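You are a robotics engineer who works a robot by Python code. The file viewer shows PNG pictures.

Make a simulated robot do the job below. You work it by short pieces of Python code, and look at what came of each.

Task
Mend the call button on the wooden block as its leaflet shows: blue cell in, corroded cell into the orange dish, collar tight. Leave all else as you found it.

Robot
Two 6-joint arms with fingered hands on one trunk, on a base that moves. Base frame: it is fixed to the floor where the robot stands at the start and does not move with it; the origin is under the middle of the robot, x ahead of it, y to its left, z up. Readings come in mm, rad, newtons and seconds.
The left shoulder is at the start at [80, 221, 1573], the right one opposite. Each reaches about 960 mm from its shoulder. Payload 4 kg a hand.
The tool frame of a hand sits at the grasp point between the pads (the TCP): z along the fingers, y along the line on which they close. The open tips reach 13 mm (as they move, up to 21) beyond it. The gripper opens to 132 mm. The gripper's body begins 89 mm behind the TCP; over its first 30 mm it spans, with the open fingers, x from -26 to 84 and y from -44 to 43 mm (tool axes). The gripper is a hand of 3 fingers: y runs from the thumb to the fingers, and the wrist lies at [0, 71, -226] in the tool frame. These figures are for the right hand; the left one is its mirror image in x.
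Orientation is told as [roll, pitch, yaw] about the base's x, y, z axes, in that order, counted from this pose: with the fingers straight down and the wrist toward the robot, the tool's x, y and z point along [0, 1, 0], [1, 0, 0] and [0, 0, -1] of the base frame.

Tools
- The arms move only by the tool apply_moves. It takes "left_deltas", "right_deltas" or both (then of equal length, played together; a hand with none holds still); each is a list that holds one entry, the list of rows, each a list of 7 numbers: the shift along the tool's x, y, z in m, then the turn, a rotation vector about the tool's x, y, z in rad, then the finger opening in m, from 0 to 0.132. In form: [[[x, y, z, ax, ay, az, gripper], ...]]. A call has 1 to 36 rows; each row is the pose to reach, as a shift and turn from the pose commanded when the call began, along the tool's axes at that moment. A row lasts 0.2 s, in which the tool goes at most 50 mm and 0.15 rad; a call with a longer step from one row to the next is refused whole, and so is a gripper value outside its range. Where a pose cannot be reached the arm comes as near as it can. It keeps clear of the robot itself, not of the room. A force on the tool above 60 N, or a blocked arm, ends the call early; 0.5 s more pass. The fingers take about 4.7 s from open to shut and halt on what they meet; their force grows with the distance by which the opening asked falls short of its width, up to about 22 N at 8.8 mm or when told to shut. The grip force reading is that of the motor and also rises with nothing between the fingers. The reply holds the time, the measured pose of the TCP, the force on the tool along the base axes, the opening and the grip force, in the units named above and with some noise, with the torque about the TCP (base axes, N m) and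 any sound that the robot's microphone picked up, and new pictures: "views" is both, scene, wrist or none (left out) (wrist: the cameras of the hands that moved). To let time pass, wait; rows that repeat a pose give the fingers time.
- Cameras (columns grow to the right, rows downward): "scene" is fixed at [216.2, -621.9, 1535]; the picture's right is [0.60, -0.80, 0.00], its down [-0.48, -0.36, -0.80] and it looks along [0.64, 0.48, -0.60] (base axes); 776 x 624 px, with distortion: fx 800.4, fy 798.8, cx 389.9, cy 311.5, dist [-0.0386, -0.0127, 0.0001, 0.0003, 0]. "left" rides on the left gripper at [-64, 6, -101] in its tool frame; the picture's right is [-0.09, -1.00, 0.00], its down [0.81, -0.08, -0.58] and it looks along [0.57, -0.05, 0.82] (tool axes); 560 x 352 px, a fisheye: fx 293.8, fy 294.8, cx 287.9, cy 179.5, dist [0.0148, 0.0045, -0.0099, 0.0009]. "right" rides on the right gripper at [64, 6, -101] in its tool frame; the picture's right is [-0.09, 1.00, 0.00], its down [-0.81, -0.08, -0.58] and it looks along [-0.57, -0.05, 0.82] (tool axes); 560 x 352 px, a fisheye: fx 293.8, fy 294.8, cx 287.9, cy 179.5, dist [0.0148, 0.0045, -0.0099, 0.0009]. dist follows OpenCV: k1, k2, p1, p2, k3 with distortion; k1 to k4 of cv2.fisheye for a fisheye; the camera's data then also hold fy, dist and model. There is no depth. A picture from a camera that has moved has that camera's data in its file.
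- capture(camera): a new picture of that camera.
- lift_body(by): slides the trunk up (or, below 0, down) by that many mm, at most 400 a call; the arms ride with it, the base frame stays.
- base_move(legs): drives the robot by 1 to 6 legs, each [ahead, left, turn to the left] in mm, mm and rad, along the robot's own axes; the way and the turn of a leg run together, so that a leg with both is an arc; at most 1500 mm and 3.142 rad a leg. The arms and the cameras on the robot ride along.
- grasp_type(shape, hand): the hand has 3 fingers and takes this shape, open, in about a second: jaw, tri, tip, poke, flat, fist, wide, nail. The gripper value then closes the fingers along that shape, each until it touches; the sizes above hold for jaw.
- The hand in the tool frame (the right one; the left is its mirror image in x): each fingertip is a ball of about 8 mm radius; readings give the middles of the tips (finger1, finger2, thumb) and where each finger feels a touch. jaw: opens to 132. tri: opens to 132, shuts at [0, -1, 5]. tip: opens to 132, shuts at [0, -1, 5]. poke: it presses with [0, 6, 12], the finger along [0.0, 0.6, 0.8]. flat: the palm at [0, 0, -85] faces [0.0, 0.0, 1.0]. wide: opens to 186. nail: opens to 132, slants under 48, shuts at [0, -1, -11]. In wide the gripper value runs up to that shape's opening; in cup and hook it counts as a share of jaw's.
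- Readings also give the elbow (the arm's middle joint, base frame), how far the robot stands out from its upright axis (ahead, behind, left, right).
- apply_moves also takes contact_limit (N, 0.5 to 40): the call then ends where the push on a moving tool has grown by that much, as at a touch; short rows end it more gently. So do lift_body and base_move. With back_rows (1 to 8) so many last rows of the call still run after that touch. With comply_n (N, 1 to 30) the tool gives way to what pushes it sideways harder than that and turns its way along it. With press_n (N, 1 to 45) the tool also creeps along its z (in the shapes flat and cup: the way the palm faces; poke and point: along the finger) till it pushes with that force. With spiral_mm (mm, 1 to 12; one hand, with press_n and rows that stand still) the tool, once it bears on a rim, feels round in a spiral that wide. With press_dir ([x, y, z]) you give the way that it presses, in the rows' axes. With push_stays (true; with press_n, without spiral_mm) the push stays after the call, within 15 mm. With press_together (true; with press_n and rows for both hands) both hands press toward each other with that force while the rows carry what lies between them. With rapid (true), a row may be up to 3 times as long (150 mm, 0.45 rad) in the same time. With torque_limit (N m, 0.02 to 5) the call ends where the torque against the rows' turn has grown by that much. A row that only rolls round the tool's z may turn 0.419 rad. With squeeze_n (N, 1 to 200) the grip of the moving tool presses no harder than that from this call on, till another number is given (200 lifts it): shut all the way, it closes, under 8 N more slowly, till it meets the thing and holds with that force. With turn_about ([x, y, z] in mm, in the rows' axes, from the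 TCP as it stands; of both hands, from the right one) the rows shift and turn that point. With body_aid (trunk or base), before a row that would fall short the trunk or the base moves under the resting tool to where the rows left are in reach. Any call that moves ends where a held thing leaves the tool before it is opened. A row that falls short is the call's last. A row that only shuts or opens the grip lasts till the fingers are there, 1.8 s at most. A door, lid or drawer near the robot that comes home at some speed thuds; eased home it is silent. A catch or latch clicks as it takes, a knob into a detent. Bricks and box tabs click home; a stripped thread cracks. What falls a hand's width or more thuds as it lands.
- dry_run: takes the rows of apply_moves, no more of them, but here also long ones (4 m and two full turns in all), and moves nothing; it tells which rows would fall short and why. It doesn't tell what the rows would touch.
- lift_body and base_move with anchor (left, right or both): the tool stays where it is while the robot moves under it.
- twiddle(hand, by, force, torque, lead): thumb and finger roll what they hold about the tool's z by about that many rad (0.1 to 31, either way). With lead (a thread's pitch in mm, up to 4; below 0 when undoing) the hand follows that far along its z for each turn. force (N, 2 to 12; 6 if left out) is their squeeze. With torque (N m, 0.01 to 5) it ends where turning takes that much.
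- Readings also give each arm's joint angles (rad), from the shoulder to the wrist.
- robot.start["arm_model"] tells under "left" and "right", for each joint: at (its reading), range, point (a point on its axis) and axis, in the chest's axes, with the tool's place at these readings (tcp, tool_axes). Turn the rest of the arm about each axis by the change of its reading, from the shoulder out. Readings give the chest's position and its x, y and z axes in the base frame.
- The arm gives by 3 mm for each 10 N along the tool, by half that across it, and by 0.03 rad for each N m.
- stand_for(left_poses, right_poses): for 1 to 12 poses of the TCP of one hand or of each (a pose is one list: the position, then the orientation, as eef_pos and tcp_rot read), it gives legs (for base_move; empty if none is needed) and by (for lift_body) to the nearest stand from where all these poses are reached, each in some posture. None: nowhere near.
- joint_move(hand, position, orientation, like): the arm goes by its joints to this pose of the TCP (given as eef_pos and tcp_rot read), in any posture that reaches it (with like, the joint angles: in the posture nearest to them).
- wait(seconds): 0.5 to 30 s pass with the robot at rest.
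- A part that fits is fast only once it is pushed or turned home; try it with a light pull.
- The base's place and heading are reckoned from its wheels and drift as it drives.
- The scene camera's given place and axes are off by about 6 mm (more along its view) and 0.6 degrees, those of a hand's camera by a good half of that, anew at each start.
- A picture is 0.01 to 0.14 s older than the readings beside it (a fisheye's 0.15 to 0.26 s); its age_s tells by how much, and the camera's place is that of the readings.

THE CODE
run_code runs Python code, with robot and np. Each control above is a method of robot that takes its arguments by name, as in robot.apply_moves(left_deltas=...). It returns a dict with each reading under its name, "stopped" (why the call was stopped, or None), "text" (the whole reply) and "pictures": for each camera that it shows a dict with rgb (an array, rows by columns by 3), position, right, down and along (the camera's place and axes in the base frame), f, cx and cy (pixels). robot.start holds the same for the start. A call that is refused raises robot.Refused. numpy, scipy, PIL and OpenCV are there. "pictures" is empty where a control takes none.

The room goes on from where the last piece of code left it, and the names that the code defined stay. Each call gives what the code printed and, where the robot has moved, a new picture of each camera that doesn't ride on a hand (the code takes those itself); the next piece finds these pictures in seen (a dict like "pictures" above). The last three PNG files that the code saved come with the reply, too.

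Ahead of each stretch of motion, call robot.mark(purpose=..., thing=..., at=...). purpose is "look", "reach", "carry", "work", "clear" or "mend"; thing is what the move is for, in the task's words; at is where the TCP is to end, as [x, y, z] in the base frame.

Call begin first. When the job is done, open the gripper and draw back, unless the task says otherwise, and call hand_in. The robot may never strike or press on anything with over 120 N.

Request:
begin()

```text
The code runs in /workdir/runs/start0.
t: 0.0
left_eef_pos: [368.7, 220.8, 927.6]
left_tcp_rot: [0.0, -0.497, 0.001]
left_wrist_force: [-0.1, 0.0, 0.4]
left_ft_torque: [-0.02, -0.03, 0.0]
left_finger_gap: 131.8
left_finger_force: 0.0
left_shape: jaw
left_fingertips: [[-12.1, 74.1, 5.0], [12.4, 74.3, 4.9], [0.4, -75.2, 3.6]]
left_joint angles: [0.0, -0.367, 0.0, 1.902, 0.0, -1.733, 0.0]
left_elbow: [-20.0, 221.1, 1211.1]
right_eef_pos: [561.9, -161.7, 925.0]
right_tcp_rot: [0.0, 0.002, -0.001]
right_wrist_force: [-0.3, -0.4, -0.2]
right_ft_torque: [0.02, -0.01, 0.0]
right_finger_gap: 132.0
right_finger_force: 0.0
right_shape: jaw
right_fingertips: [[11.8, 74.5, 5.4], [-11.5, 73.9, 4.8], [0.2, -75.1, 4.2]]
right_joint angles: [-0.105, 0.564, 0.0, 0.75, 0.075, -2.007, 0.113]
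right_elbow: [307.1, -196.5, 1274.3]
trunk travel left (down, up): [-825.0, 15.0]
robot x, y, heading: [-0.6, 0.3, -0.005]
stands out: [690.0, 290.0, 293.0, 299.0]
chest position: [2.4, -0.3, 1572.5]
chest axes: [[1.0, 0.0, -0.002], [0.0, 1.0, -0.0002], [0.002, 0.0002, 1.0]]
at 0 s; pictures: scene
```

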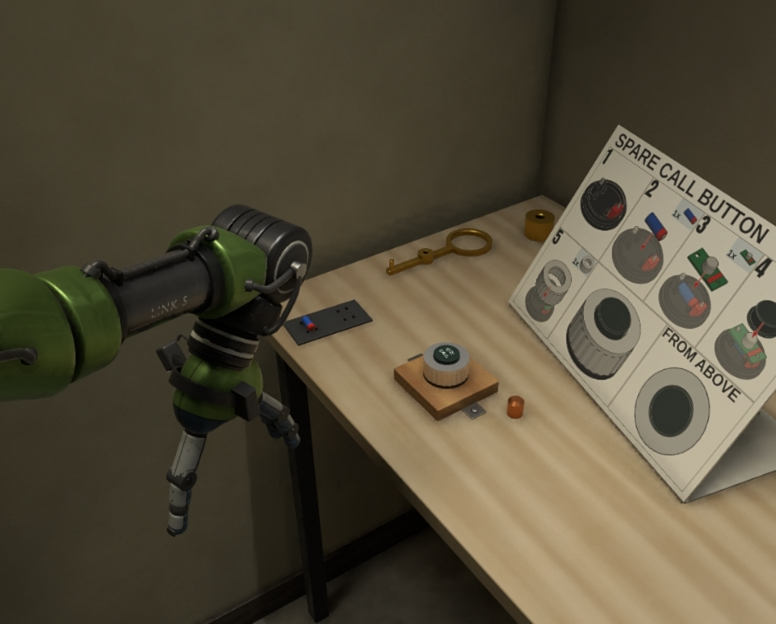

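```python
import cv2, json
from PIL import Image
print(robot.start.keys())
print(robot.start['arm_model'])
p=robot.start['pictures']['scene']
print({k:v for k,v in p.items() if k!='rgb'})
def save(img,name,box=None,s=1):
    if box: img=img[box[1]:box[3],box[0]:box[2]]
    img=cv2.resize(img,None,fx=s,fy=s,interpolation=cv2.INTER_CUBIC)
    Image.fromarray(img).save(name)
save(p['rgb'],'a.png',(500,110,776,510),3.5)
r=robot.capture(camera='right');save(r['pictures']['right']['rgb'],'r.png',None,2)
l=robot.capture(camera='left');save(l['pictures']['left']['rgb'],'l.png',None,2)
print({k:v for k,v in r['pictures']['right'].items() if k!='rgb'})
```

```text
dict_keys(['stopped', 'text', 't', 'left_eef_pos', 'left_tcp_rot', 'left_wrist_force', 'left_ft_torque', 'left_finger_gap', 'left_finger_force', 'left_shape', 'left_fingertips', 'left_joint angles', 'left_elbow', 'right_eef_pos', 'right_tcp_rot', 'right_wrist_force', 'right_ft_torque', 'right_finger_gap', 'right_finger_force', 'right_shape', 'right_fingertips', 'right_joint angles', 'right_elbow', 'trunk travel left (down, up)', 'robot x, y, heading', 'stands out', 'chest position', 'chest axes', 'pictures', 'arm_model'])
{'left': {'at': [0.00052, -0.36652, 0.0, 1.90258, -0.00017, -1.73294, 0.0], 'range': [[-1.8675, 1.8675], [-1.15192, 2.16421], [0.0, 0.0], [0.03491, 2.56563], [-2.86234, 2.86234], [-2.00713, 2.00713], [-3.00197, 3.00197]], 'point': [[76.6, 220.6, 103.9], [76.9, 220.6, 0.3], [36.7, 220.6, -104.8], [-21.4, 220.6, -363.5], [86.7, 220.6, -405.1], [319.2, 220.8, -412.7], [305.6, 220.8, -481.4]], 'axis': [[-0.002, -0.0002, 1.0], [0.0006, -1.0, -0.0002], [0.0, 0.0, 0.0], [0.0006, -1.0, -0.0002], [-0.9995, -0.0006, 0.0328], [0.0006, -1.0, -0.0003], [0.1938, -0.0002, 0.981]], 'slides': [False, False, False, False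, False, False, False], 'tcp': [366.0, 220.9, -644.4], 'tool_axes': [[-0.0006, 1.0, 0.0003], [0.8761, 0.0004, 0.4822], [0.4822, 0.0006, -0.8761]]}, 'right': {'at': [-0.10559, 0.56287, 0.0, 0.75102, 0.0747, -2.0073, 0.11257], 'range': [[-1.8675, 1.8675], [-1.15192, 2.16421], [0.0, 0.0], [0.03491, 2.56563], [-2.86234, 2.86234], [-2.00713, 2.00713], [-3.00197, 3.00197]], 'point': [[76.6, -221.1, 103.9], [76.9, -221.1, 0.3], [136.7, -214.7, -94.8], [308.4, -196.6, -296.2], [404.2, -186.4, -360.5], [628.0, -162.7, -419.1], [583.1, -162.7, -472.9]], 'axis': [[0.002, 0.0002, -1.0], [0.1054, -0.9944, 0.0], [0.0, 0.0, 0.0], [0.1054, -0.9944, 0.0], [0.9623, 0.102, -0.2522], [0.0864, -0.9936, -0.0722], [-0.6405, 0.0001, -0.7679]], 'slides': [False, False, False, False, False, False, False], 'tcp': [557.9, -162.7, -644.9], 'tool_axes': [[-0.0001, 1.0, 0.0002], [1.0, 0.0001, 0.0029], [0.0029, 0.0002, -1.0]]}}
{'position': array([ 216.2, -621.9, 1535. ]), 'right': array([ 0.5977, -0.8017,  0.    ]), 'down': array([-0.4783, -0.3566, -0.8025]), 'along': array([ 0.6434,  0.4797, -0.5966]), 'f': 800.4, 'cx': 389.9, 'cy': 311.5, 'fy': 798.8, 'dist': array([-0.0386, -0.0127,  0.0001,  0.0003,  0.    ]), 'model': 'radial', 'age_s': 0.084}
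{'position': array([ 566.4,  -96.4, 1026.2]), 'right': array([ 0.9957, -0.0921, -0.0015]), 'down': array([-0.0745, -0.8139,  0.5763]), 'along': array([-0.0543, -0.5736, -0.8173]), 'f': 293.8, 'cx': 287.9, 'cy': 179.5, 'fy': 294.8, 'dist': array([ 0.0148,  0.0045, -0.0099,  0.0009]), 'model': 'fisheye', 'age_s': 0.205}
at 0 s; pictures: a.png, r.png, l.png
```

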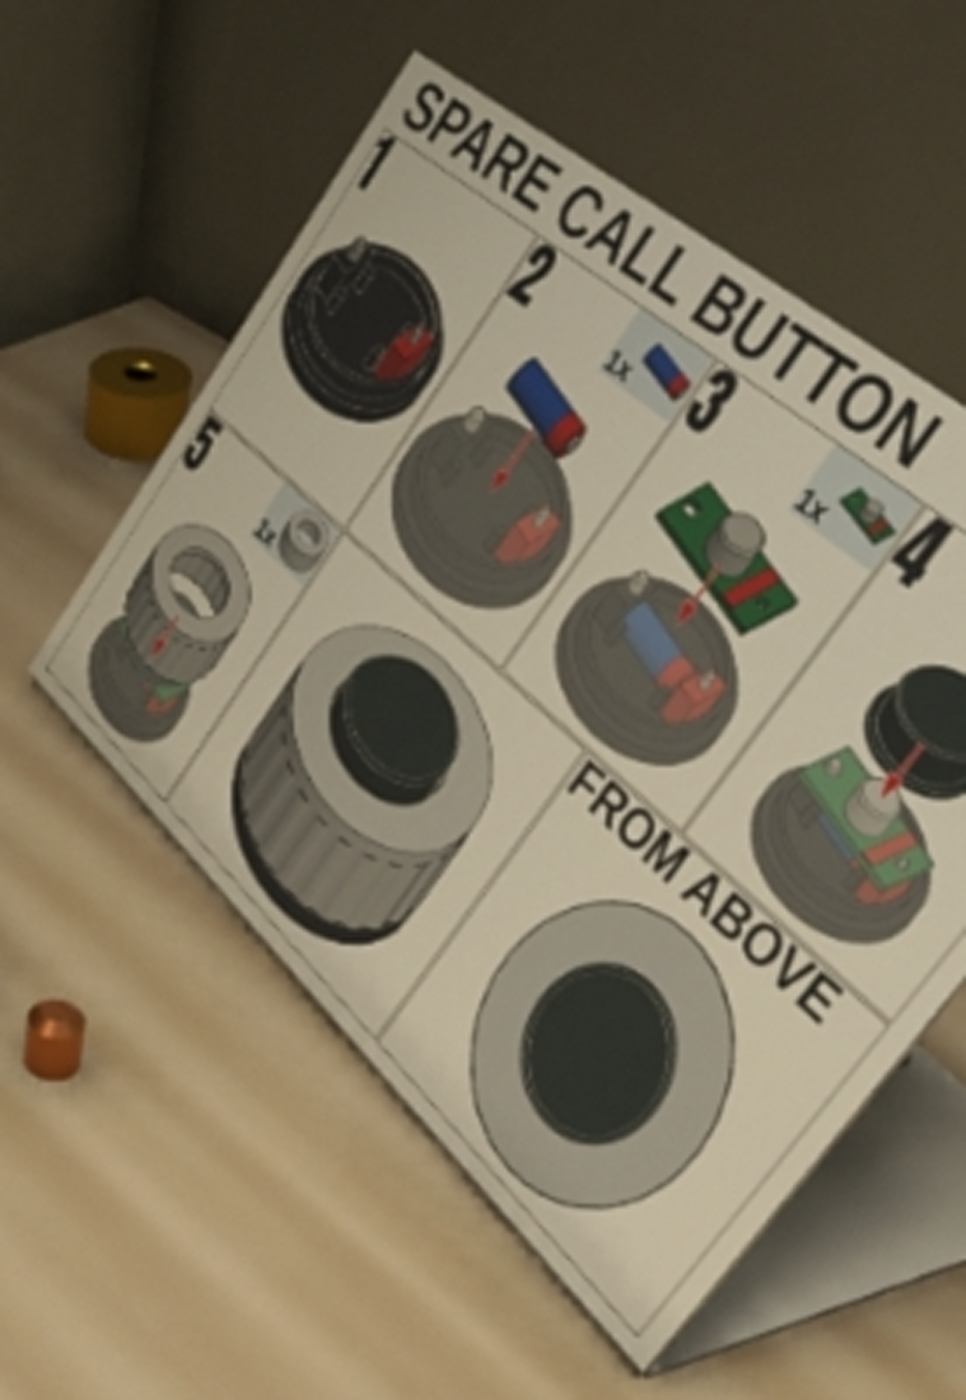

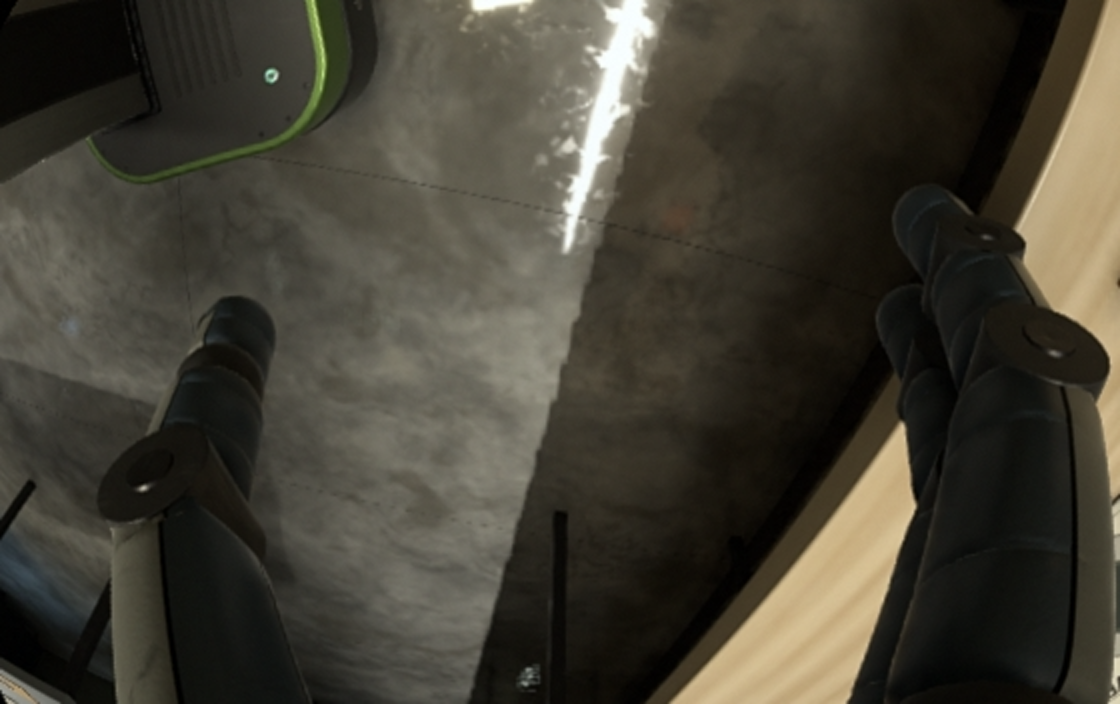

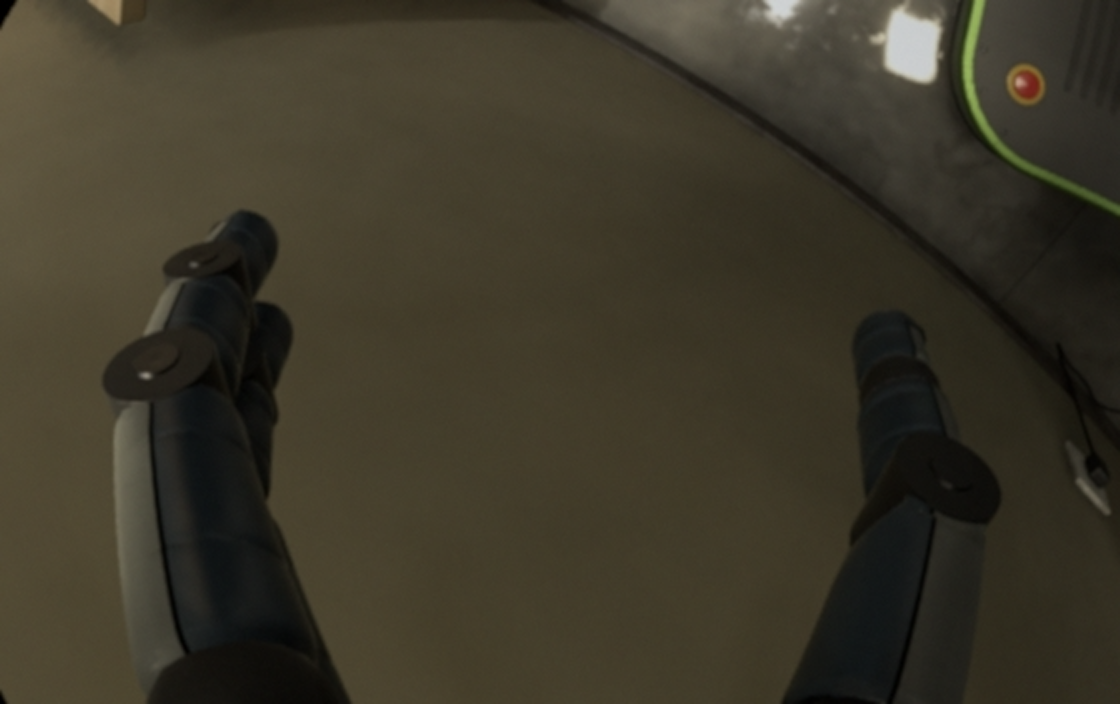

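```python
def avg(cam,n=8):
    ps=[robot.capture(camera=cam)['pictures'][cam] for i in range(n)]
    q=dict(ps[-1]); q['rgb']=np.mean([x['rgb'].astype(float) for x in ps],0).round().astype(np.uint8)
    for k in ['position','right','down','along']: q[k]=np.mean([x[k] for x in ps],0)
    return q
S0=avg('scene',12)
save(S0['rgb'],'a.png',(380,320,540,440),7)
save(S0['rgb'],'b.png',(260,270,400,370),8)
save(S0['rgb'],'c.png',(560,160,776,400),5)
```

```text
at 0 s; pictures: a.png, b.png, c.png
```

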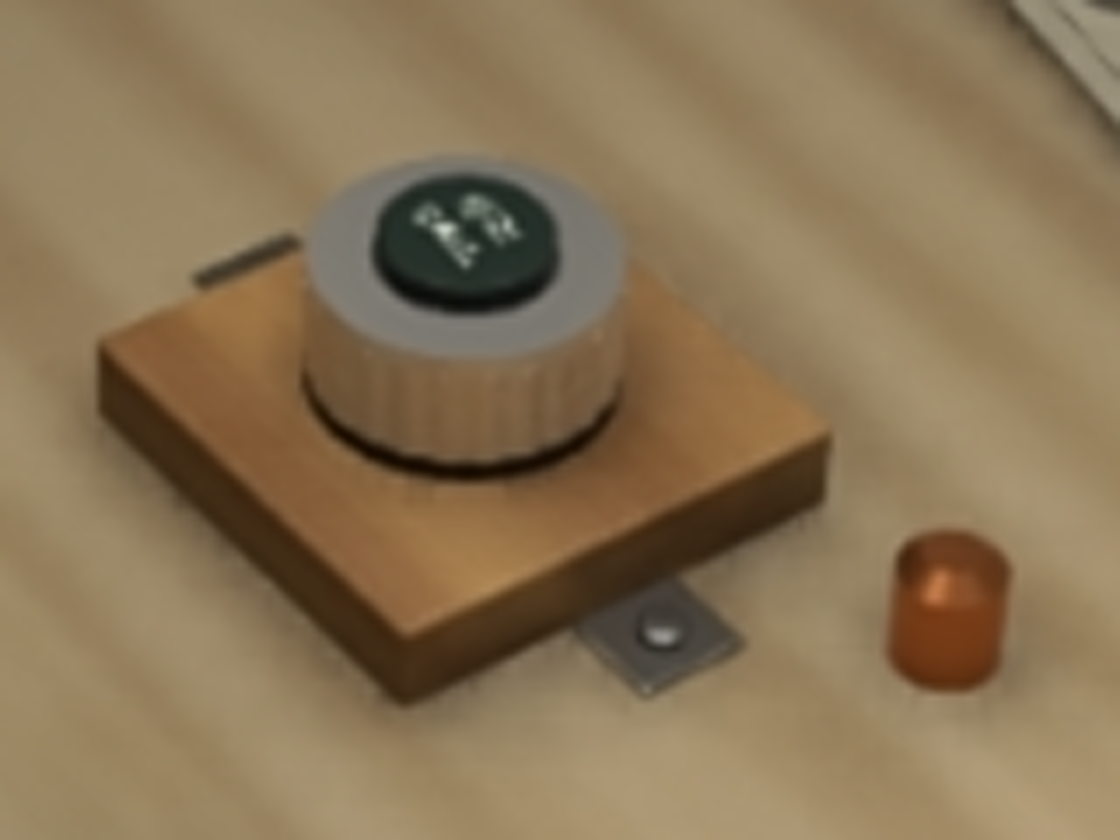

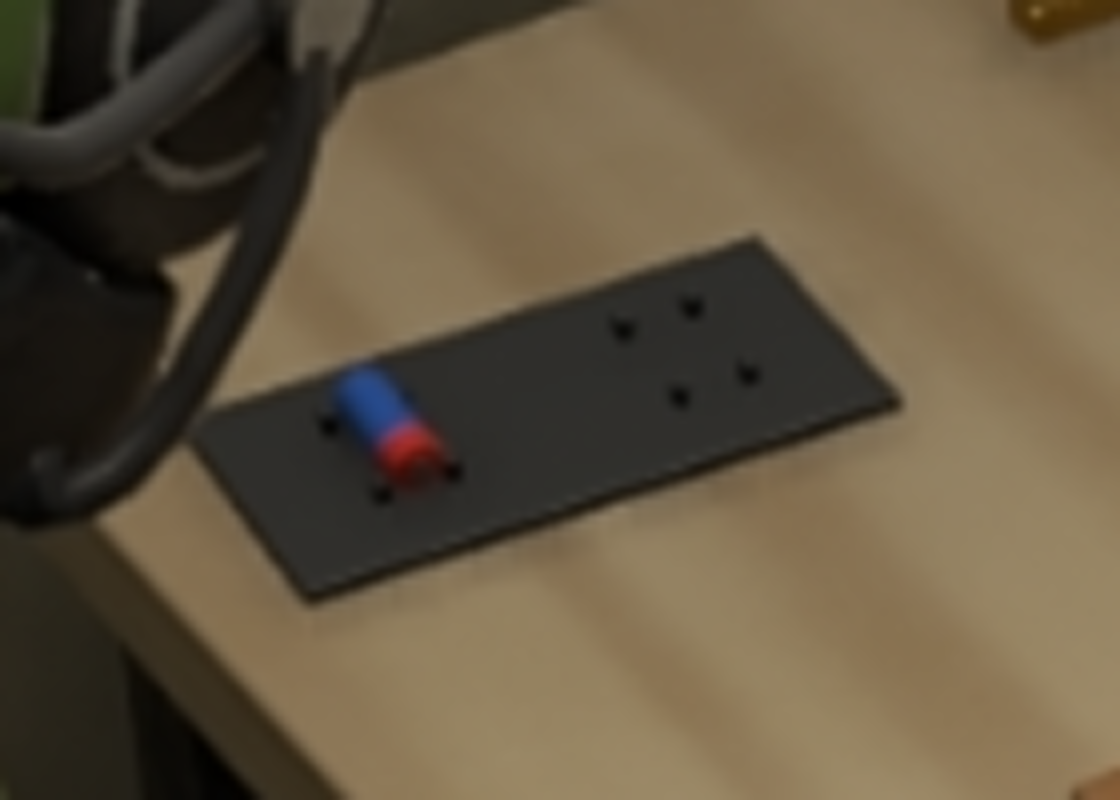

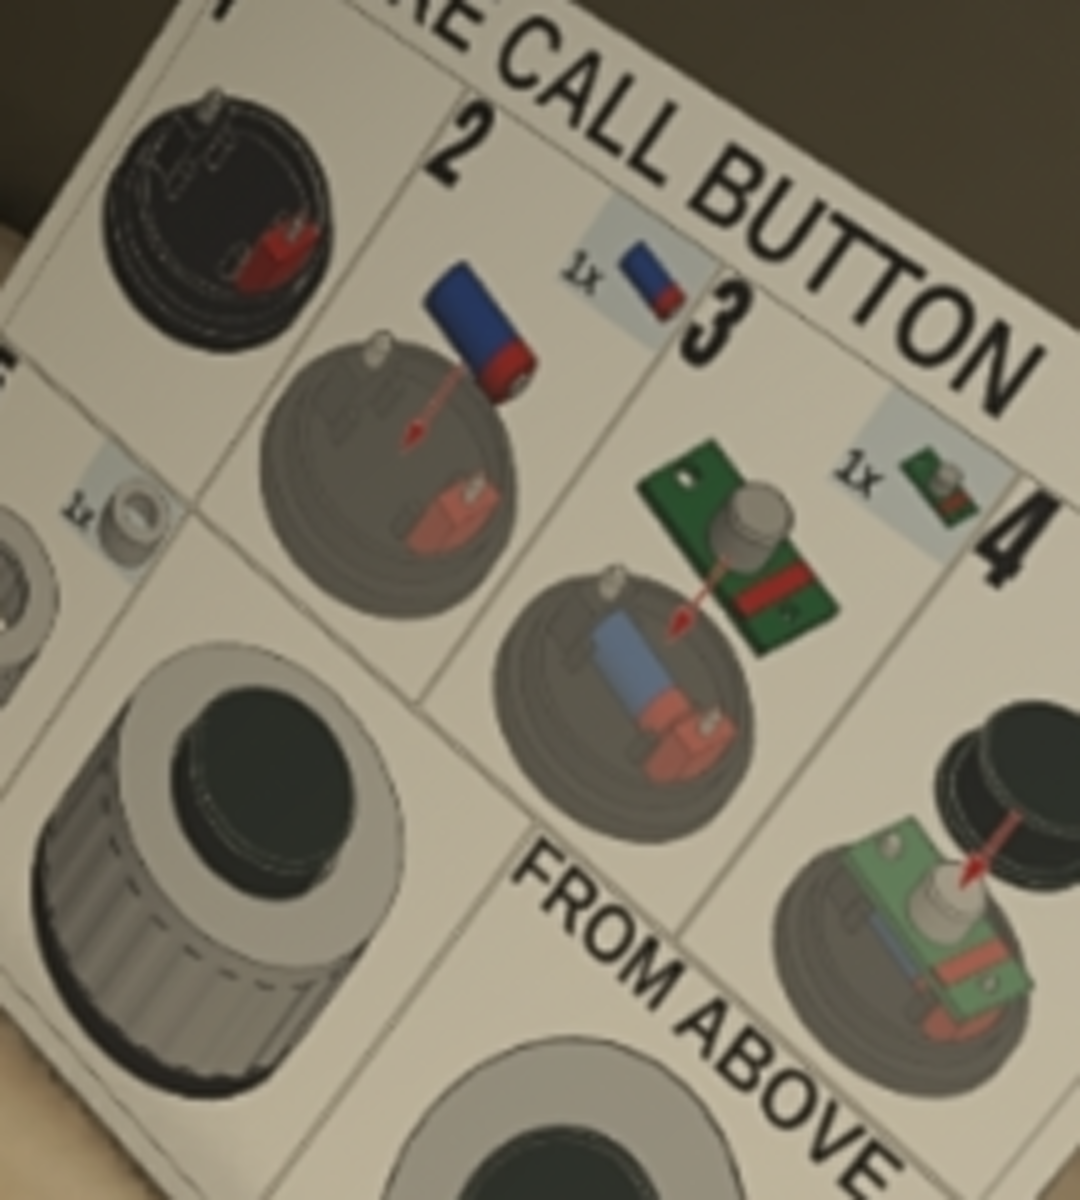

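```python
from scipy.spatial.transform import Rotation as Rot
np.set_printoptions(precision=3,suppress=True,linewidth=160)
def KK(p): return np.array([[p['f'],0,p['cx']],[0,p['fy'],p['cy']],[0,0,1.]])
def CR(p):
    M=np.stack([p['right'],p['down'],p['along']],1); U,_,V=np.linalg.svd(M); return U@V
def ray(p,uv):
    uv=np.array(uv,float).reshape(-1,1,2)
    if p['model']=='fisheye': n=cv2.fisheye.undistortPoints(uv,KK(p),np.array(p['dist'],float))
    else: n=cv2.undistortPoints(uv,KK(p),np.array(p['dist'],float))
    n=n.reshape(-1,2); d=np.c_[n,np.ones(len(n))]@CR(p).T
    return (d/np.linalg.norm(d,axis=1)[:,None]).squeeze()
def proj(p,X):
    X=np.array(X,float).reshape(-1,3); c=(X-p['position'])@CR(p)
    if p['model']=='fisheye': uv,_=cv2.fisheye.projectPoints(c.reshape(-1,1,3),np.zeros(3),np.zeros(3),KK(p),np.array(p['dist'],float))
    else: uv,_=cv2.projectPoints(c,np.zeros(3),np.zeros(3),KK(p),np.array(p['dist'],float))
    return uv.reshape(-1,2).squeeze()
def onz(p,uv,z):
    d=np.atleast_2d(ray(p,uv)); t=(z-p['position'][2])/d[:,2]
    return (p['position']+d*t[:,None]).squeeze()
def tri(obs):
    A=np.zeros((3,3));b=np.zeros(3)
    for p,uv in obs:
        d=ray(p,uv);M=np.eye(3)-np.outer(d,d);A+=M;b+=M@p['position']
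    X=np.linalg.solve(A,b)
    return X,[np.round(proj(p,X)-uv,1) for p,uv in obs]
R0=avg('right',6); L0=avg('left',6)
for z in [700,750,800,850,900]:
    print(z,onz(S0,[(273,338),(400,474),(534,622)],z).round(),onz(R0,[(548,15),(512,105),(437,232),(345,343)],z).round(),sep='\n')
save(R0['rgb'],'a.png',(300,0,560,352),3)
save(L0['rgb'],'b.png',(0,0,200,100),5)
```

```text
700
[[ 940.  162.  700.]
 [ 824. -186.  700.]
 [ 734. -443.  700.]]
[[ 916.  -90.  700.]
 [ 871. -227.  700.]
 [ 792. -460.  700.]
 [ 650. -882.  700.]]
750
[[ 896.  115.  750.]
 [ 788. -212.  750.]
 [ 703. -454.  750.]]
[[ 863.  -91.  750.]
 [ 824. -207.  750.]
 [ 758. -404.  750.]
 [ 637. -761.  750.]]
800
[[ 853.   68.  800.]
 [ 751. -238.  800.]
 [ 672. -465.  800.]]
[[ 809.  -92.  800.]
 [ 777. -187.  800.]
 [ 723. -348.  800.]
 [ 624. -641.  800.]]
850
[[ 810.   21.  850.]
 [ 715. -264.  850.]
 [ 641. -476.  850.]]
[[ 755.  -93.  850.]
 [ 731. -167.  850.]
 [ 689. -293.  850.]
 [ 611. -521.  850.]]
900
[[ 767.  -26.  900.]
 [ 679. -290.  900.]
 [ 610. -486.  900.]]
[[ 702.  -94.  900.]
 [ 684. -147.  900.]
 [ 654. -237.  900.]
 [ 599. -400.  900.]]
at 0 s; pictures: a.png, b.png
```

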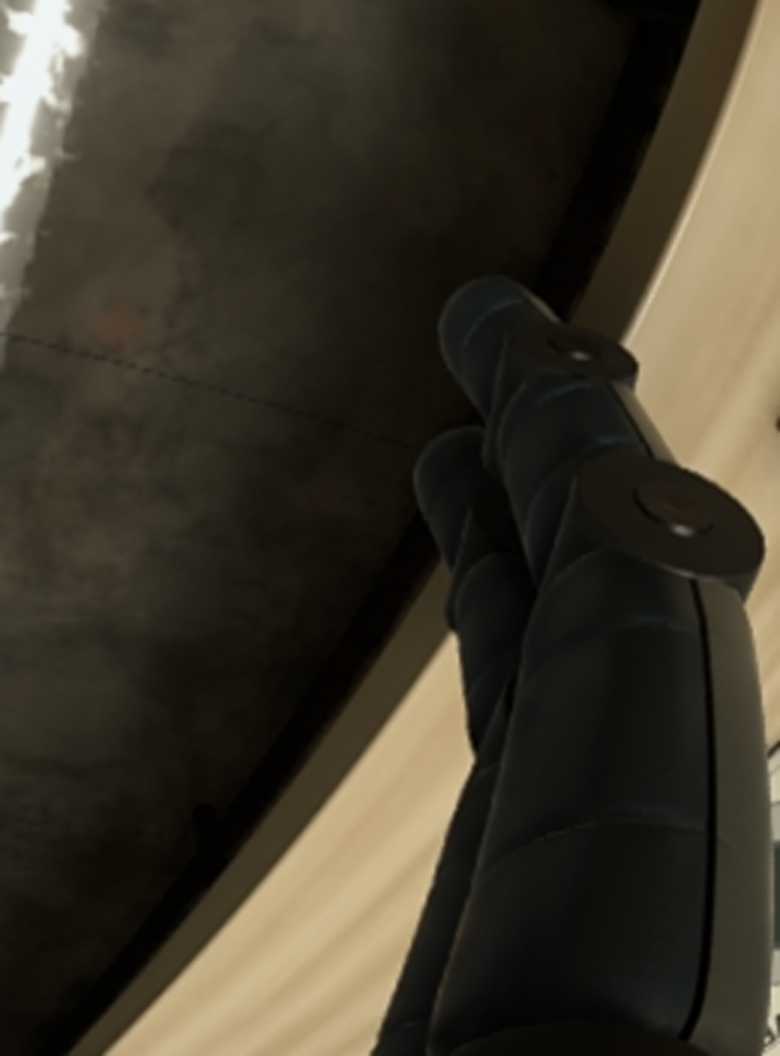

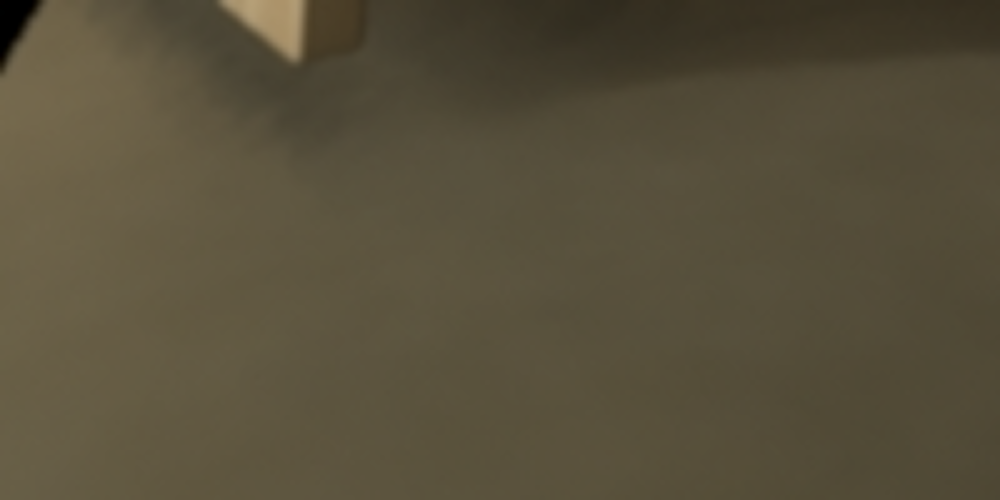

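```python
def plane(p,uvs):
    d=ray(p,uvs);n=np.linalg.svd(d)[2][-1];return n,n@p['position']
n1,c1=plane(S0,[(273,338),(400,474),(534,622)]);n2,c2=plane(R0,[(551.5,1.5),(510,111.5),(450,210),(335,350.5)])
for y in [0,-200,-400]:
    print(np.linalg.solve(np.array([n1,n2,[0,1,0]]),[c1,c2,y]))
ZT=820
pts=dict(blockF=(437.7,420.5),blockL=(394,379),blockR=(498,391),orange=(515,415),cell=(308.5,326),matA=(283.5,323.5),matB=(298.7,345),matC=(372.5,320.5),matD=(354.5,299.5),leafL=(509,303),leafR=(685,502),far=(541,195),wall1=(310,278),key=(390,270),key2=(470,242),yel=(539,234),screw=(474.5,410.5))
for k,v in pts.items(): print(k,onz(S0,v,ZT).round())
print(onz(L0,(60,13),ZT))
for z in [830,835,840]: print(z,onz(S0,[(437.7,411),(394,369),(498.5,382)],z).round())
for z in [860,865,870,875]: print(z,onz(S0,[(446.3,356.5),(423.5,356),(469.3,356)],z).round())
save(S0['rgb'],'a.png',(240,180,580,360),4)
```

```text
[820.117   0.    819.823]
[ 752.977 -200.     817.851]
[ 685.836 -400.     815.879]
blockF [ 838. -234.  820.]
blockL [ 868. -143.  820.]
blockR [ 931. -267.  820.]
orange [ 905. -308.  820.]
cell [888.  27. 820.]
matA [870.  61. 820.]
matB [846.   9. 820.]
matC [954. -40. 820.]
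matD [980.  15. 820.]
leafL [1113. -179.  820.]
leafR [ 896. -535.  820.]
far [1449.  -55.  820.]
wall1 [983. 108. 820.]
key [1077.   20.  820.]
key2 [1227.  -38.  820.]
yel [1321. -119.  820.]
screw [ 881. -262.  820.]
[871.66  161.152 820.   ]
830 [[ 843. -230.  830.]
 [ 876. -137.  830.]
 [ 937. -264.  830.]]
835 [[ 839. -233.  835.]
 [ 871. -141.  835.]
 [ 932. -266.  835.]]
840 [[ 834. -235.  840.]
 [ 866. -144.  840.]
 [ 927. -269.  840.]]
860 [[ 909. -198.  860.]
 [ 892. -173.  860.]
 [ 928. -222.  860.]]
865 [[ 904. -201.  865.]
 [ 887. -177.  865.]
 [ 922. -225.  865.]]
870 [[ 899. -204.  870.]
 [ 882. -180.  870.]
 [ 917. -228.  870.]]
875 [[ 893. -207.  875.]
 [ 877. -183.  875.]
 [ 912. -231.  875.]]
at 0 s; pictures: a.png
```

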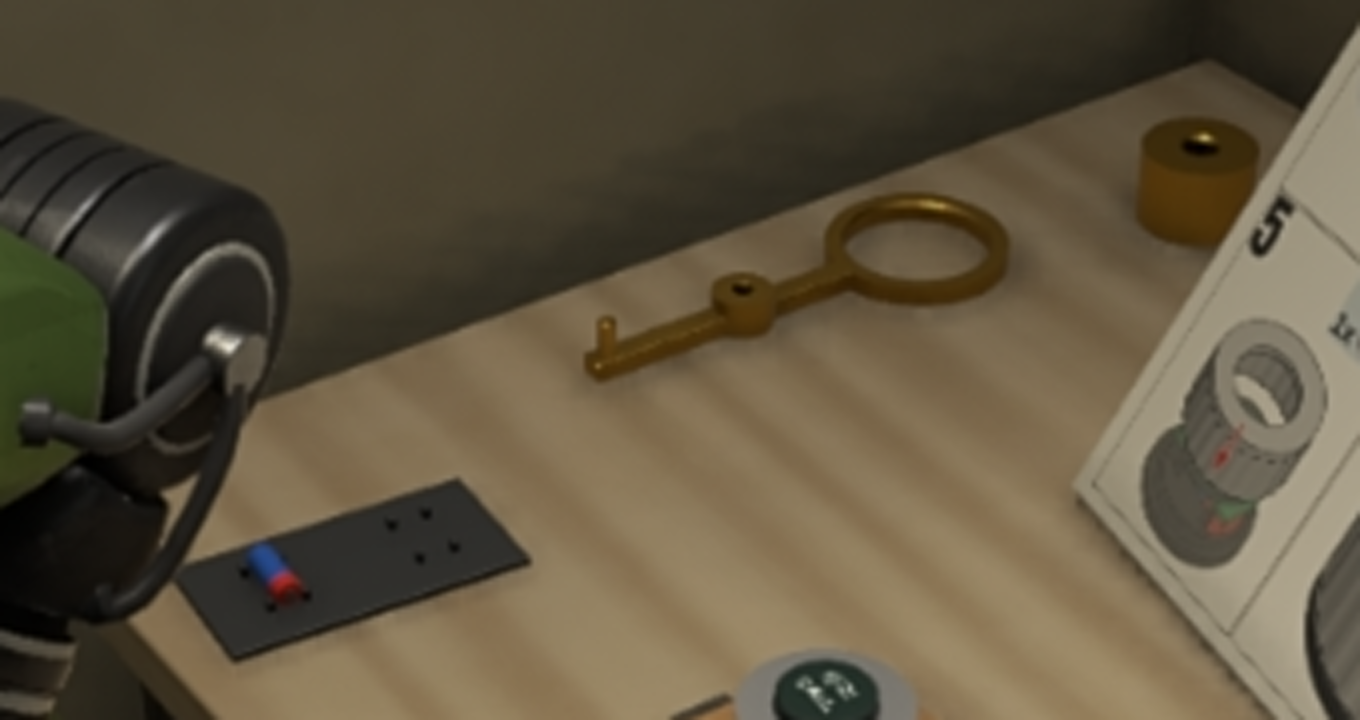

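```python
from scipy.optimize import least_squares
AM=robot.start['arm_model']
RB=np.array([[0,1,0],[1,0,0],[0,0,-1.]]).T
def Rrpy(r): return Rot.from_euler('xyz',r).as_matrix()@RB
def rpyR(R): return Rot.from_matrix(R@RB.T).as_euler('xyz')
def rod(a,t):
    K=np.array([[0,-a[2],a[1]],[a[2],0,-a[0]],[-a[1],a[0],0]]);return np.eye(3)+np.sin(t)*K+(1-np.cos(t))*K@K
def fk(h,q,allp=False):
    m=AM[h];R=np.eye(3);t=np.zeros(3);P=[]
    for i in range(7):
        a=np.array(m['axis'][i],float);p=np.array(m['point'][i])
        P.append(R@p+t)
        if i==2: continue
        Ri=rod(a/np.linalg.norm(a),q[i]-m['at'][i]);t=t+R@(p-Ri@p);R=R@Ri
    T=R@np.array(m['tcp'])+t; RR=R@np.array(m['tool_axes']).T
    return (T,RR,np.array(P)) if allp else (T,RR)
IDX=[0,1,3,4,5,6]
def ik(h,pos,R,q0):
    rg=np.array(AM[h]['range'])[IDX]
    def f(x):
        q=np.zeros(7);q[IDX]=x;T,RR=fk(h,q)
        return np.r_[(T-pos)/200,(RR-R).ravel()*0.7]
    s=least_squares(f,np.clip(np.array(q0)[IDX],rg[:,0]+1e-3,rg[:,1]-1e-3),bounds=(rg[:,0],rg[:,1]),max_nfev=40)
    q=np.zeros(7);q[IDX]=s.x
    return q,np.linalg.norm(s.fun)
import time
t0=time.time()
for dz in [-720,-620]:
  for d in [350,420,490,560]:
    out={}
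    for sg in [1,-1]:
        q=np.array([0,0.3,0,1,0,-0.8,sg*2.9])
        # start from yaw=sg*90
        best=None
        for q7 in [1.5,-1.5]:
            qq,e=ik('left',np.array([77+d,220.6,dz]),Rrpy([0,0,sg*1.57]),[0,0.3,0,1,0,-1.2,q7])
            if best is None or e<best[1]: best=(qq,e)
        for dirn in [1,-1]:
            q=best[0]
            for k in range(0,7):
                y=sg*90+dirn*15*k
                q,e=ik('left',np.array([77+d,220.6,dz]),Rrpy([0,0,np.radians(y)]),q)
                out[y]=(e<0.003,q)
    print(dz,d,[y for y in sorted(out) if out[y][0]])
    if d==420:
        for y in [-165,-90,0,90,165]: print('   ',y,out[y][1])
print(time.time()-t0)
print(proj(S0,[[872,161,820]]))
```

```text
-720 350 [-165, -150, -135, -120, -105, -90, -75, -60, -45, -30, -15, 0, 15, 30, 45, 60, 75, 90, 105, 120, 135, 150, 165]
-720 420 [-165, -150, -135, -120, -105, -90, -75, -60, -45, -30, -15, 0, 15, 30, 45, 60, 75, 90, 105, 120, 135, 150, 165]
    -165 [-0.052 -0.024  0.     1.351 -0.321 -0.68  -2.645]
    -90 [-0.167  0.191  0.     1.088 -0.692 -1.454 -1.258]
    0 [-0.     0.431  0.     0.73   0.    -1.862  0.   ]
    90 [ 0.167  0.191  0.     1.089  0.692 -1.454  1.258]
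    165 [ 0.052 -0.025  0.     1.351  0.321 -0.68   2.645]
-720 490 [-165, -150, -135, -120, -105, -90, -75, 75, 90, 105, 120, 135, 150, 165]
-720 560 []
-620 350 [-150, -135, -120, -105, -90, -75, 75, 90, 105, 120, 135, 150]
-620 420 [-165, -150, -135, -120, -105, -90, -75, -60, 60, 75, 90, 105, 120, 135, 150, 165]
    -165 [-0.052 -0.08   0.     1.707 -0.243 -0.969 -2.758]
    -90 [-0.167  0.119  0.     1.481 -0.693 -1.702 -1.463]
    0 [-0.     0.225  0.     1.269  0.    -2.007  0.   ]
    90 [ 0.167  0.119  0.     1.481  0.694 -1.702  1.463]
    165 [ 0.052 -0.08   0.     1.707  0.243 -0.969  2.759]
-620 490 [-165, -150, -135, -120, -105, -90, -75, -60, -45, 45, 60, 75, 90, 105, 120, 135, 150, 165]
-620 560 [-165, -150, -135, -120, -105, -90, -75, -60, 60, 75, 90, 105, 120, 135, 150, 165]
2.0864651203155518
[236.048 299.093]
at 0 s; pictures: none, as the robot has not moved
```

```python
ch=np.array(robot.start['chest position'])
for q in [[0,-0.35,0,1.0,0,-1.2,0],[0,-0.3,0,0.95,0,-1.35,0],[0,-0.35,0,1.15,0,-1.5,0],[0,-0.4,0,1.3,0,-1.6,0]]:
    T,RR,P=fk('right',q,True);print(q,(T+ch).round(),rpyR(RR),(P[[3,5]]+ch).round().tolist())
for d in [280,340,400]:
    print(d,[(z,round(ik('left',np.array([77+d,220.6,z-1572.5]),Rrpy([0,0,0]),[0,0.2,0,1,0,-1.8,0])[0][5],2)) for z in [820,850,870,890,910]])
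U=np.array([np.cos(-.324),np.sin(-.324),0]);V=np.array([-U[1],U[0],0])
T,RR,P=fk('right',[0,-0.35,0,1.15,0,-1.5,0],True)
Q=np.r_[P[[3,4,5,6]],[T]]+ch
W=np.array([U*(465+a)+V*b+[0,0,c] for a,b,c in Q]);print(proj(S0,W))
```

```text
[0, -0.35, 0, 1.0, 0, -1.2, 0] [ 128. -221.  679.] [ 0.   -0.15 -0.  ] [[-13.0, -221.0, 1207.0], [164.0, -221.0, 912.0]]
[0, -0.3, 0, 0.95, 0, -1.35, 0] [ 112. -221.  683.] [ 0. -0. -0.] [[5.0, -221.0, 1203.0], [183.0, -221.0, 908.0]]
[0, -0.35, 0, 1.15, 0, -1.5, 0] [ 136. -221.  717.] [ 0. -0. -0.] [[-13.0, -221.0, 1207.0], [206.0, -221.0, 942.0]]
[0, -0.4, 0, 1.3, 0, -1.6, 0] [ 143. -221.  745.] [ 0. -0. -0.] [[-31.0, -221.0, 1212.0], [214.0, -221.0, 971.0]]
280 [(820, np.float64(-1.92)), (850, np.float64(-2.01)), (870, np.float64(-2.01)), (890, np.float64(-2.01)), (910, np.float64(-2.01))]
340 [(820, np.float64(-1.87)), (850, np.float64(-1.99)), (870, np.float64(-2.01)), (890, np.float64(-2.01)), (910, np.float64(-2.01))]
400 [(820, np.float64(-1.75)), (850, np.float64(-1.9)), (870, np.float64(-1.98)), (890, np.float64(-2.01)), (910, np.float64(-2.01))]
[[140.699 501.677]
 [251.32  572.585]
 [449.167 591.681]
 [405.132 653.873]
 [381.846 760.825]]
at 0 s; pictures: none, as the robot has not moved
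```

```python
for yaw in [0,30,60,90,120,150,170]:
    print('yaw',yaw)
    for d in [300,350,400,450,500,550]:
        q=np.array([0,0.2,0,1,0.4 if yaw else 0,-1.4,np.radians(yaw)*0.9]);ok=[]
        for z in range(790,1060,15):
            qq,e=ik('left',np.array([77+d,220.6,z-1572.5]),Rrpy([0,0,np.radians(yaw)]),q)
            if e<0.003: ok.append(z);q=qq
        print('   ',d,(min(ok),max(ok)) if ok else None,end='')
    print()
```

```text
yaw 0
    300 (790, 835)    350 (790, 850)    400 (805, 865)    450 (850, 895)    500 (910, 940)    550 (985, 985)
yaw 30
    300 (790, 865)    350 (790, 865)    400 (805, 880)    450 (850, 910)    500 (895, 895)    550 (970, 985)
yaw 60
    300 (790, 925)    350 (790, 940)    400 (790, 955)    450 (820, 970)    500 (880, 1000)    550 (940, 1030)
yaw 90
    300 (790, 1045)    350 (790, 1045)    400 (790, 1045)    450 (790, 1045)    500 (835, 1045)    550 (895, 1045)
yaw 120
    300 (790, 1045)    350 (790, 1045)    400 (790, 1045)    450 (790, 1045)    500 (805, 1045)    550 (850, 1045)
yaw 150
    300 (790, 1045)    350 (790, 1045)    400 (790, 1045)    450 (790, 1045)    500 (790, 1045)    550 (820, 1045)
yaw 170
    300 (790, 1045)    350 (790, 1045)    400 (790, 1045)    450 (790, 1045)    500 (790, 1045)    550 (820, 1045)
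at 0 s; pictures: none, as the robot has not moved
```

```python
robot.mark(purpose='clear',thing='right arm, out of the way of the table',at=[140,-230,735])
r=robot.joint_move(hand='right',position=[140,-230,735],orientation=[0,0,0],like=[0,-0.38,0,1.25,0,-1.57,0])
print(r['text'])
```

```text
t: 2.7
left_eef_pos: [369.1, 221.1, 926.6]
left_tcp_rot: [0.0, -0.497, 0.001]
left_wrist_force: [0.3, -0.9, 0.5]
left_ft_torque: [0.01, 0.02, -0.03]
left_finger_gap: 131.8
left_finger_force: 0.1
left_shape: jaw
left_fingertips: [[-12.1, 74.1, 5.0], [12.4, 74.3, 4.9], [0.4, -75.2, 3.6]]
left_joint angles: [0.0, -0.363, 0.0, 1.899, 0.0, -1.735, 0.0]
left_elbow: [-19.8, 222.7, 1206.6]
right_eef_pos: [138.9, -230.6, 734.4]
right_tcp_rot: [-0.006, 0.0, 0.001]
right_wrist_force: [-0.1, 0.7, 0.6]
right_ft_torque: [0.0, -0.01, 0.01]
right_finger_gap: 132.0
right_finger_force: 0.2
right_shape: jaw
right_fingertips: [[11.8, 74.5, 5.4], [-11.5, 73.9, 4.8], [0.2, -75.1, 4.2]]
right_joint angles: [0.063, -0.386, 0.0, 1.251, -0.044, -1.56, -0.044]
right_elbow: [-23.6, -212.2, 1211.5]
trunk travel left (down, up): [-825.0, 15.0]
robot x, y, heading: [-0.6, 0.3, -0.005]
stands out: [448.0, 290.0, 293.0, 297.0]
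chest position: [1.1, 0.5, 1573.4]
chest axes: [[1.0, 0.0, -0.0003], [0.0, 1.0, 0.0], [0.0003, 0.0, 1.0]]
at 3 s; pictures: scene
```

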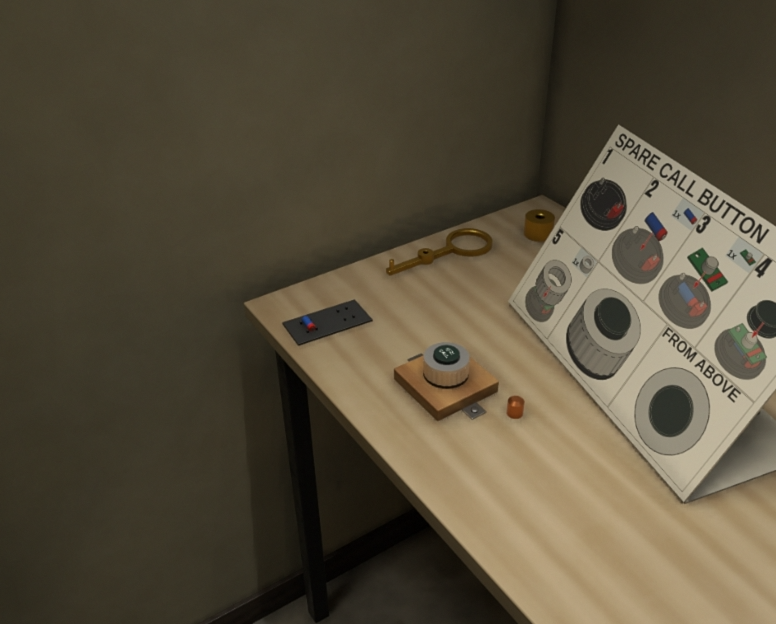

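```python
S1=avg('scene',8)
print(onz(S1,[(245,303),(541,195)],819), onz(S1,[(245,303),(534,622)],819))
tgt=(U*455+V*-30)[:2]; h0=-0.005; th=-0.324-h0
a=h0+th/2; d=np.array([[np.cos(a),np.sin(a)],[-np.sin(a),np.cos(a)]])@(tgt-np.array([-0.6,0.3]))/(np.sin(th/2)/(th/2))
print(d)
robot.mark(purpose='reach',thing='call button on the wooden block',at=(U*824+V*191+[0,0,927]).tolist())
r=robot.base_move(legs=[[float(d[0]),float(d[1]),th]])
print(r['text'])
L1=avg('left',4);save(L1['rgb'],'l.png',None,2)
```

```text
[[ 873.848  143.755  819.   ]
 [1450.665  -54.024  819.   ]] [[ 873.848  143.755  819.   ]
 [ 659.903 -468.881  819.   ]]
[ 446.994 -102.516]
t: 6.1
left_eef_pos: [845.4, -74.0, 927.0]
left_tcp_rot: [0.0, -0.497, -0.313]
left_wrist_force: [-0.6, -1.3, 0.5]
left_ft_torque: [0.01, 0.04, 0.03]
left_finger_gap: 131.8
left_finger_force: 0.0
left_shape: jaw
left_fingertips: [[-12.1, 74.1, 5.0], [12.4, 74.3, 4.9], [0.4, -75.2, 3.6]]
left_joint angles: [0.0, -0.363, 0.0, 1.899, 0.0, -1.735, 0.0]
left_elbow: [478.1, 43.3, 1207.9]
right_eef_pos: [489.7, -432.4, 734.8]
right_tcp_rot: [0.002, 0.004, -0.313]
right_wrist_force: [-0.1, -0.9, -0.4]
right_ft_torque: [0.01, 0.0, 0.01]
right_finger_gap: 132.0
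right_finger_force: 0.0
right_shape: jaw
right_fingertips: [[11.8, 74.5, 5.4], [-11.5, 73.9, 4.8], [0.2, -75.1, 4.2]]
right_joint angles: [0.072, -0.382, 0.0, 1.25, -0.045, -1.566, -0.056]
right_elbow: [339.8, -363.6, 1211.9]
trunk travel left (down, up): [-825.0, 15.0]
robot x, y, heading: [429.4, -171.2, -0.313]
stands out: [449.0, 290.0, 292.0, 298.0]
chest position: [427.6, -170.4, 1573.8]
chest axes: [[0.9517, -0.3072, -0.0014], [0.3072, 0.9517, 0.0003], [0.0012, -0.0007, 1.0]]
at 6 s; pictures: scene, l.png
```

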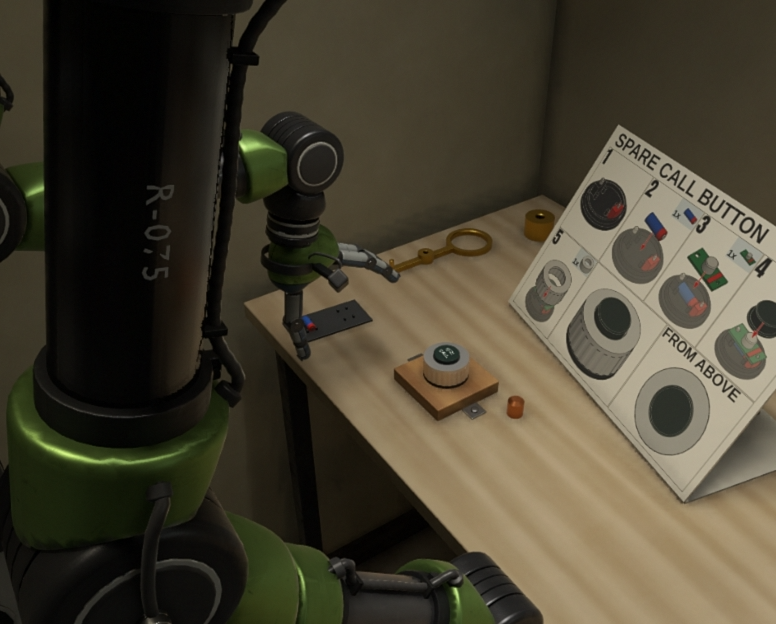

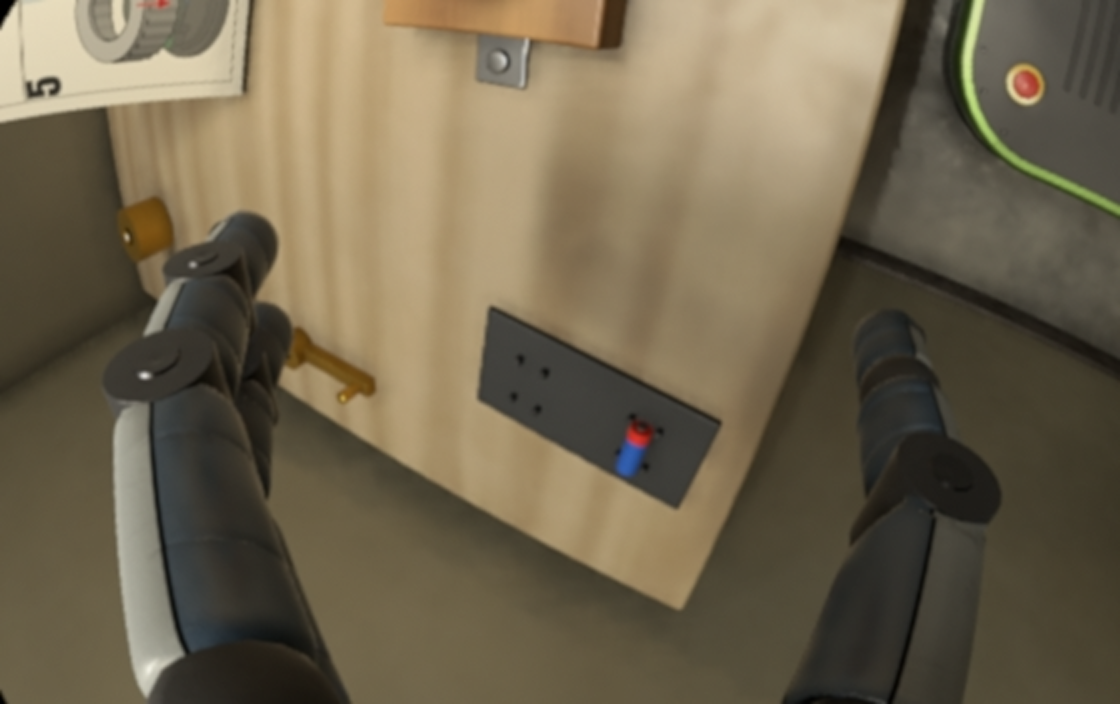

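```python
pairs=dict(matA=((283.5,323.5),(339,253)),matB=((298.7,345),(360,211)),matC=((372.5,320.5),(245.3,153.3)),matD=((354.5,299.5),(239,199.3)),corner=((245,303),(341,304.5)),blockLtop=((394,369),(299.5,23.5)),blockL=((394,379),(310,22.5)),leafL=((509,303),(122,46.5)))
for k,(a,b) in pairs.items(): print(k,*tri([(S0,a),(L1,b)]))
print('screw',onz(L1,(249,30.5),822))
CMD=dict(p=np.array(r['left_eef_pos']),R=Rrpy(r['left_tcp_rot']),g=132.)
LAST=r
BASE=np.array(r['robot x, y, heading']); CH=np.array([BASE[0]+1.5,BASE[1],1572.5]); RC=Rot.from_euler('z',BASE[2]).as_matrix()
def Ry(yaw_deg): return Rrpy([0,0,np.radians(yaw_deg)])
def mkrows(poses):
    rows=[]
    for p,R,g in poses:
        rows.append([*map(float,CMD['R'].T@(np.array(p)-CMD['p'])/1000),*map(float,Rot.from_matrix(CMD['R'].T@R).as_rotvec()),float(g)/1000])
    return rows
def check(poses,verbose=False):
    q=np.array(LAST['left_joint angles']);rg=np.array(AM['left']['range']);worst=0;mm=9;dq=0
    chz=CH+[0,0,15-LAST['trunk travel left (down, up)'][1]]
    for p,R,g in poses:
        q2,e=ik('left',RC.T@(np.array(p)-chz),RC.T@R,q);dq=max(dq,abs(q2-q).max());q=q2
        m=np.minimum(q-rg[:,0],rg[:,1]-q)[IDX].min();worst=max(worst,e);mm=min(mm,m)
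        if verbose: print(np.round(p),q,round(e,4))
    print('ik worst',round(worst,4),'margin',round(mm,3),'maxstep',round(dq,3),'qend',q)
    return worst
def brief(r):
    print('t',r['t'],'stop',r['stopped'],'pos',r['left_eef_pos'],'rot',np.degrees(r['left_tcp_rot']).round(1),'F',r['left_wrist_force'],'T',r['left_ft_torque'],'gap',r['left_finger_gap'],'gf',r['left_finger_force'],'tips',r['left_fingertips'])
    known=set(robot.start.keys())
    ex={k:v for k,v in r.items() if k not in known and not k.startswith('right')}
    if ex: print('   ',ex)
def run(poses,quiet=False,**kw):
    global LAST
    r=robot.apply_moves(left_deltas=[mkrows(poses)],**kw);LAST=r
    CMD.update(p=np.array(poses[-1][0],float),R=poses[-1][1],g=poses[-1][2])
    if r['stopped'] or 'press_n' in kw or 'comply_n' in kw:
        CMD.update(p=np.array(r['left_eef_pos']),R=Rrpy(r['left_tcp_rot']))
    if not quiet: brief(r)
    return r
def sm(s): s=np.clip(s,0,1);return s*s*(3-2*s)
sh=CH+RC@[77,220.6,0];print('shoulder',sh,'azimuth',np.degrees(np.arctan2(-204-sh[1],901-sh[0])),np.hypot(-204-sh[1],901-sh[0]))
n=26;p0=CMD['p'].copy();p1=np.array([901,-204,925.]);P=[]
for i in range(1,n+1):
    s=i/n
    P.append((p0+(p1-p0)*sm(s)+[0,0,12*np.sin(np.pi*s)],Rrpy([0,-0.497*(1-sm(s*1.15)),np.radians(-17.9-175*s)]),132-47*min(1,s*1.5)))
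check(P)
print(robot.dry_run(left_deltas=[mkrows(P)])['text'])
```

```text
matA [878.157  72.604 815.569] [array([-2. , -3.2]), array([ 1.4, -5.5])]
matB [859.119  26.992 806.077] [array([-2.5, -1.8]), array([-0.7, -4.9])]
matC [993.207 -10.085 783.715] [array([ 0.6, -0.6]), array([1.1, 0.1])]
matD [1072.152   90.437  735.491] [array([ 0.6, -0.7]), array([1.1, 0. ])]
corner [876.616 147.209 822.758] [array([-0.6, -3.6]), array([ 3., -4.])]
blockLtop [ 881.909 -132.554  823.241] [array([ 0., -0.]), array([0., 0.])]
blockL [ 881.667 -132.861  805.494] [array([ 0.1, -0. ]), array([0.1, 0. ])]
leafL [1130.285 -170.618  810.042] [array([ 0.2, -2. ]), array([ 2.1, -1.3])]
screw [ 927.039 -135.96   822.   ]
shoulder [ 572.085   14.973 1572.5  ] azimuth -33.65335843398858 395.13821217929205
ik worst 0.0 margin 0.188 maxstep 0.154 qend [-0.351 -0.132  0.     1.679 -0.347 -0.929 -2.583]
every row is in reach
left fingertips at the last pose, as now bent (base frame): [[831.0, -174.0, 920.0], [825.0, -198.0, 920.0], [973.0, -219.0, 921.0]]
at 6 s; pictures: scene
```

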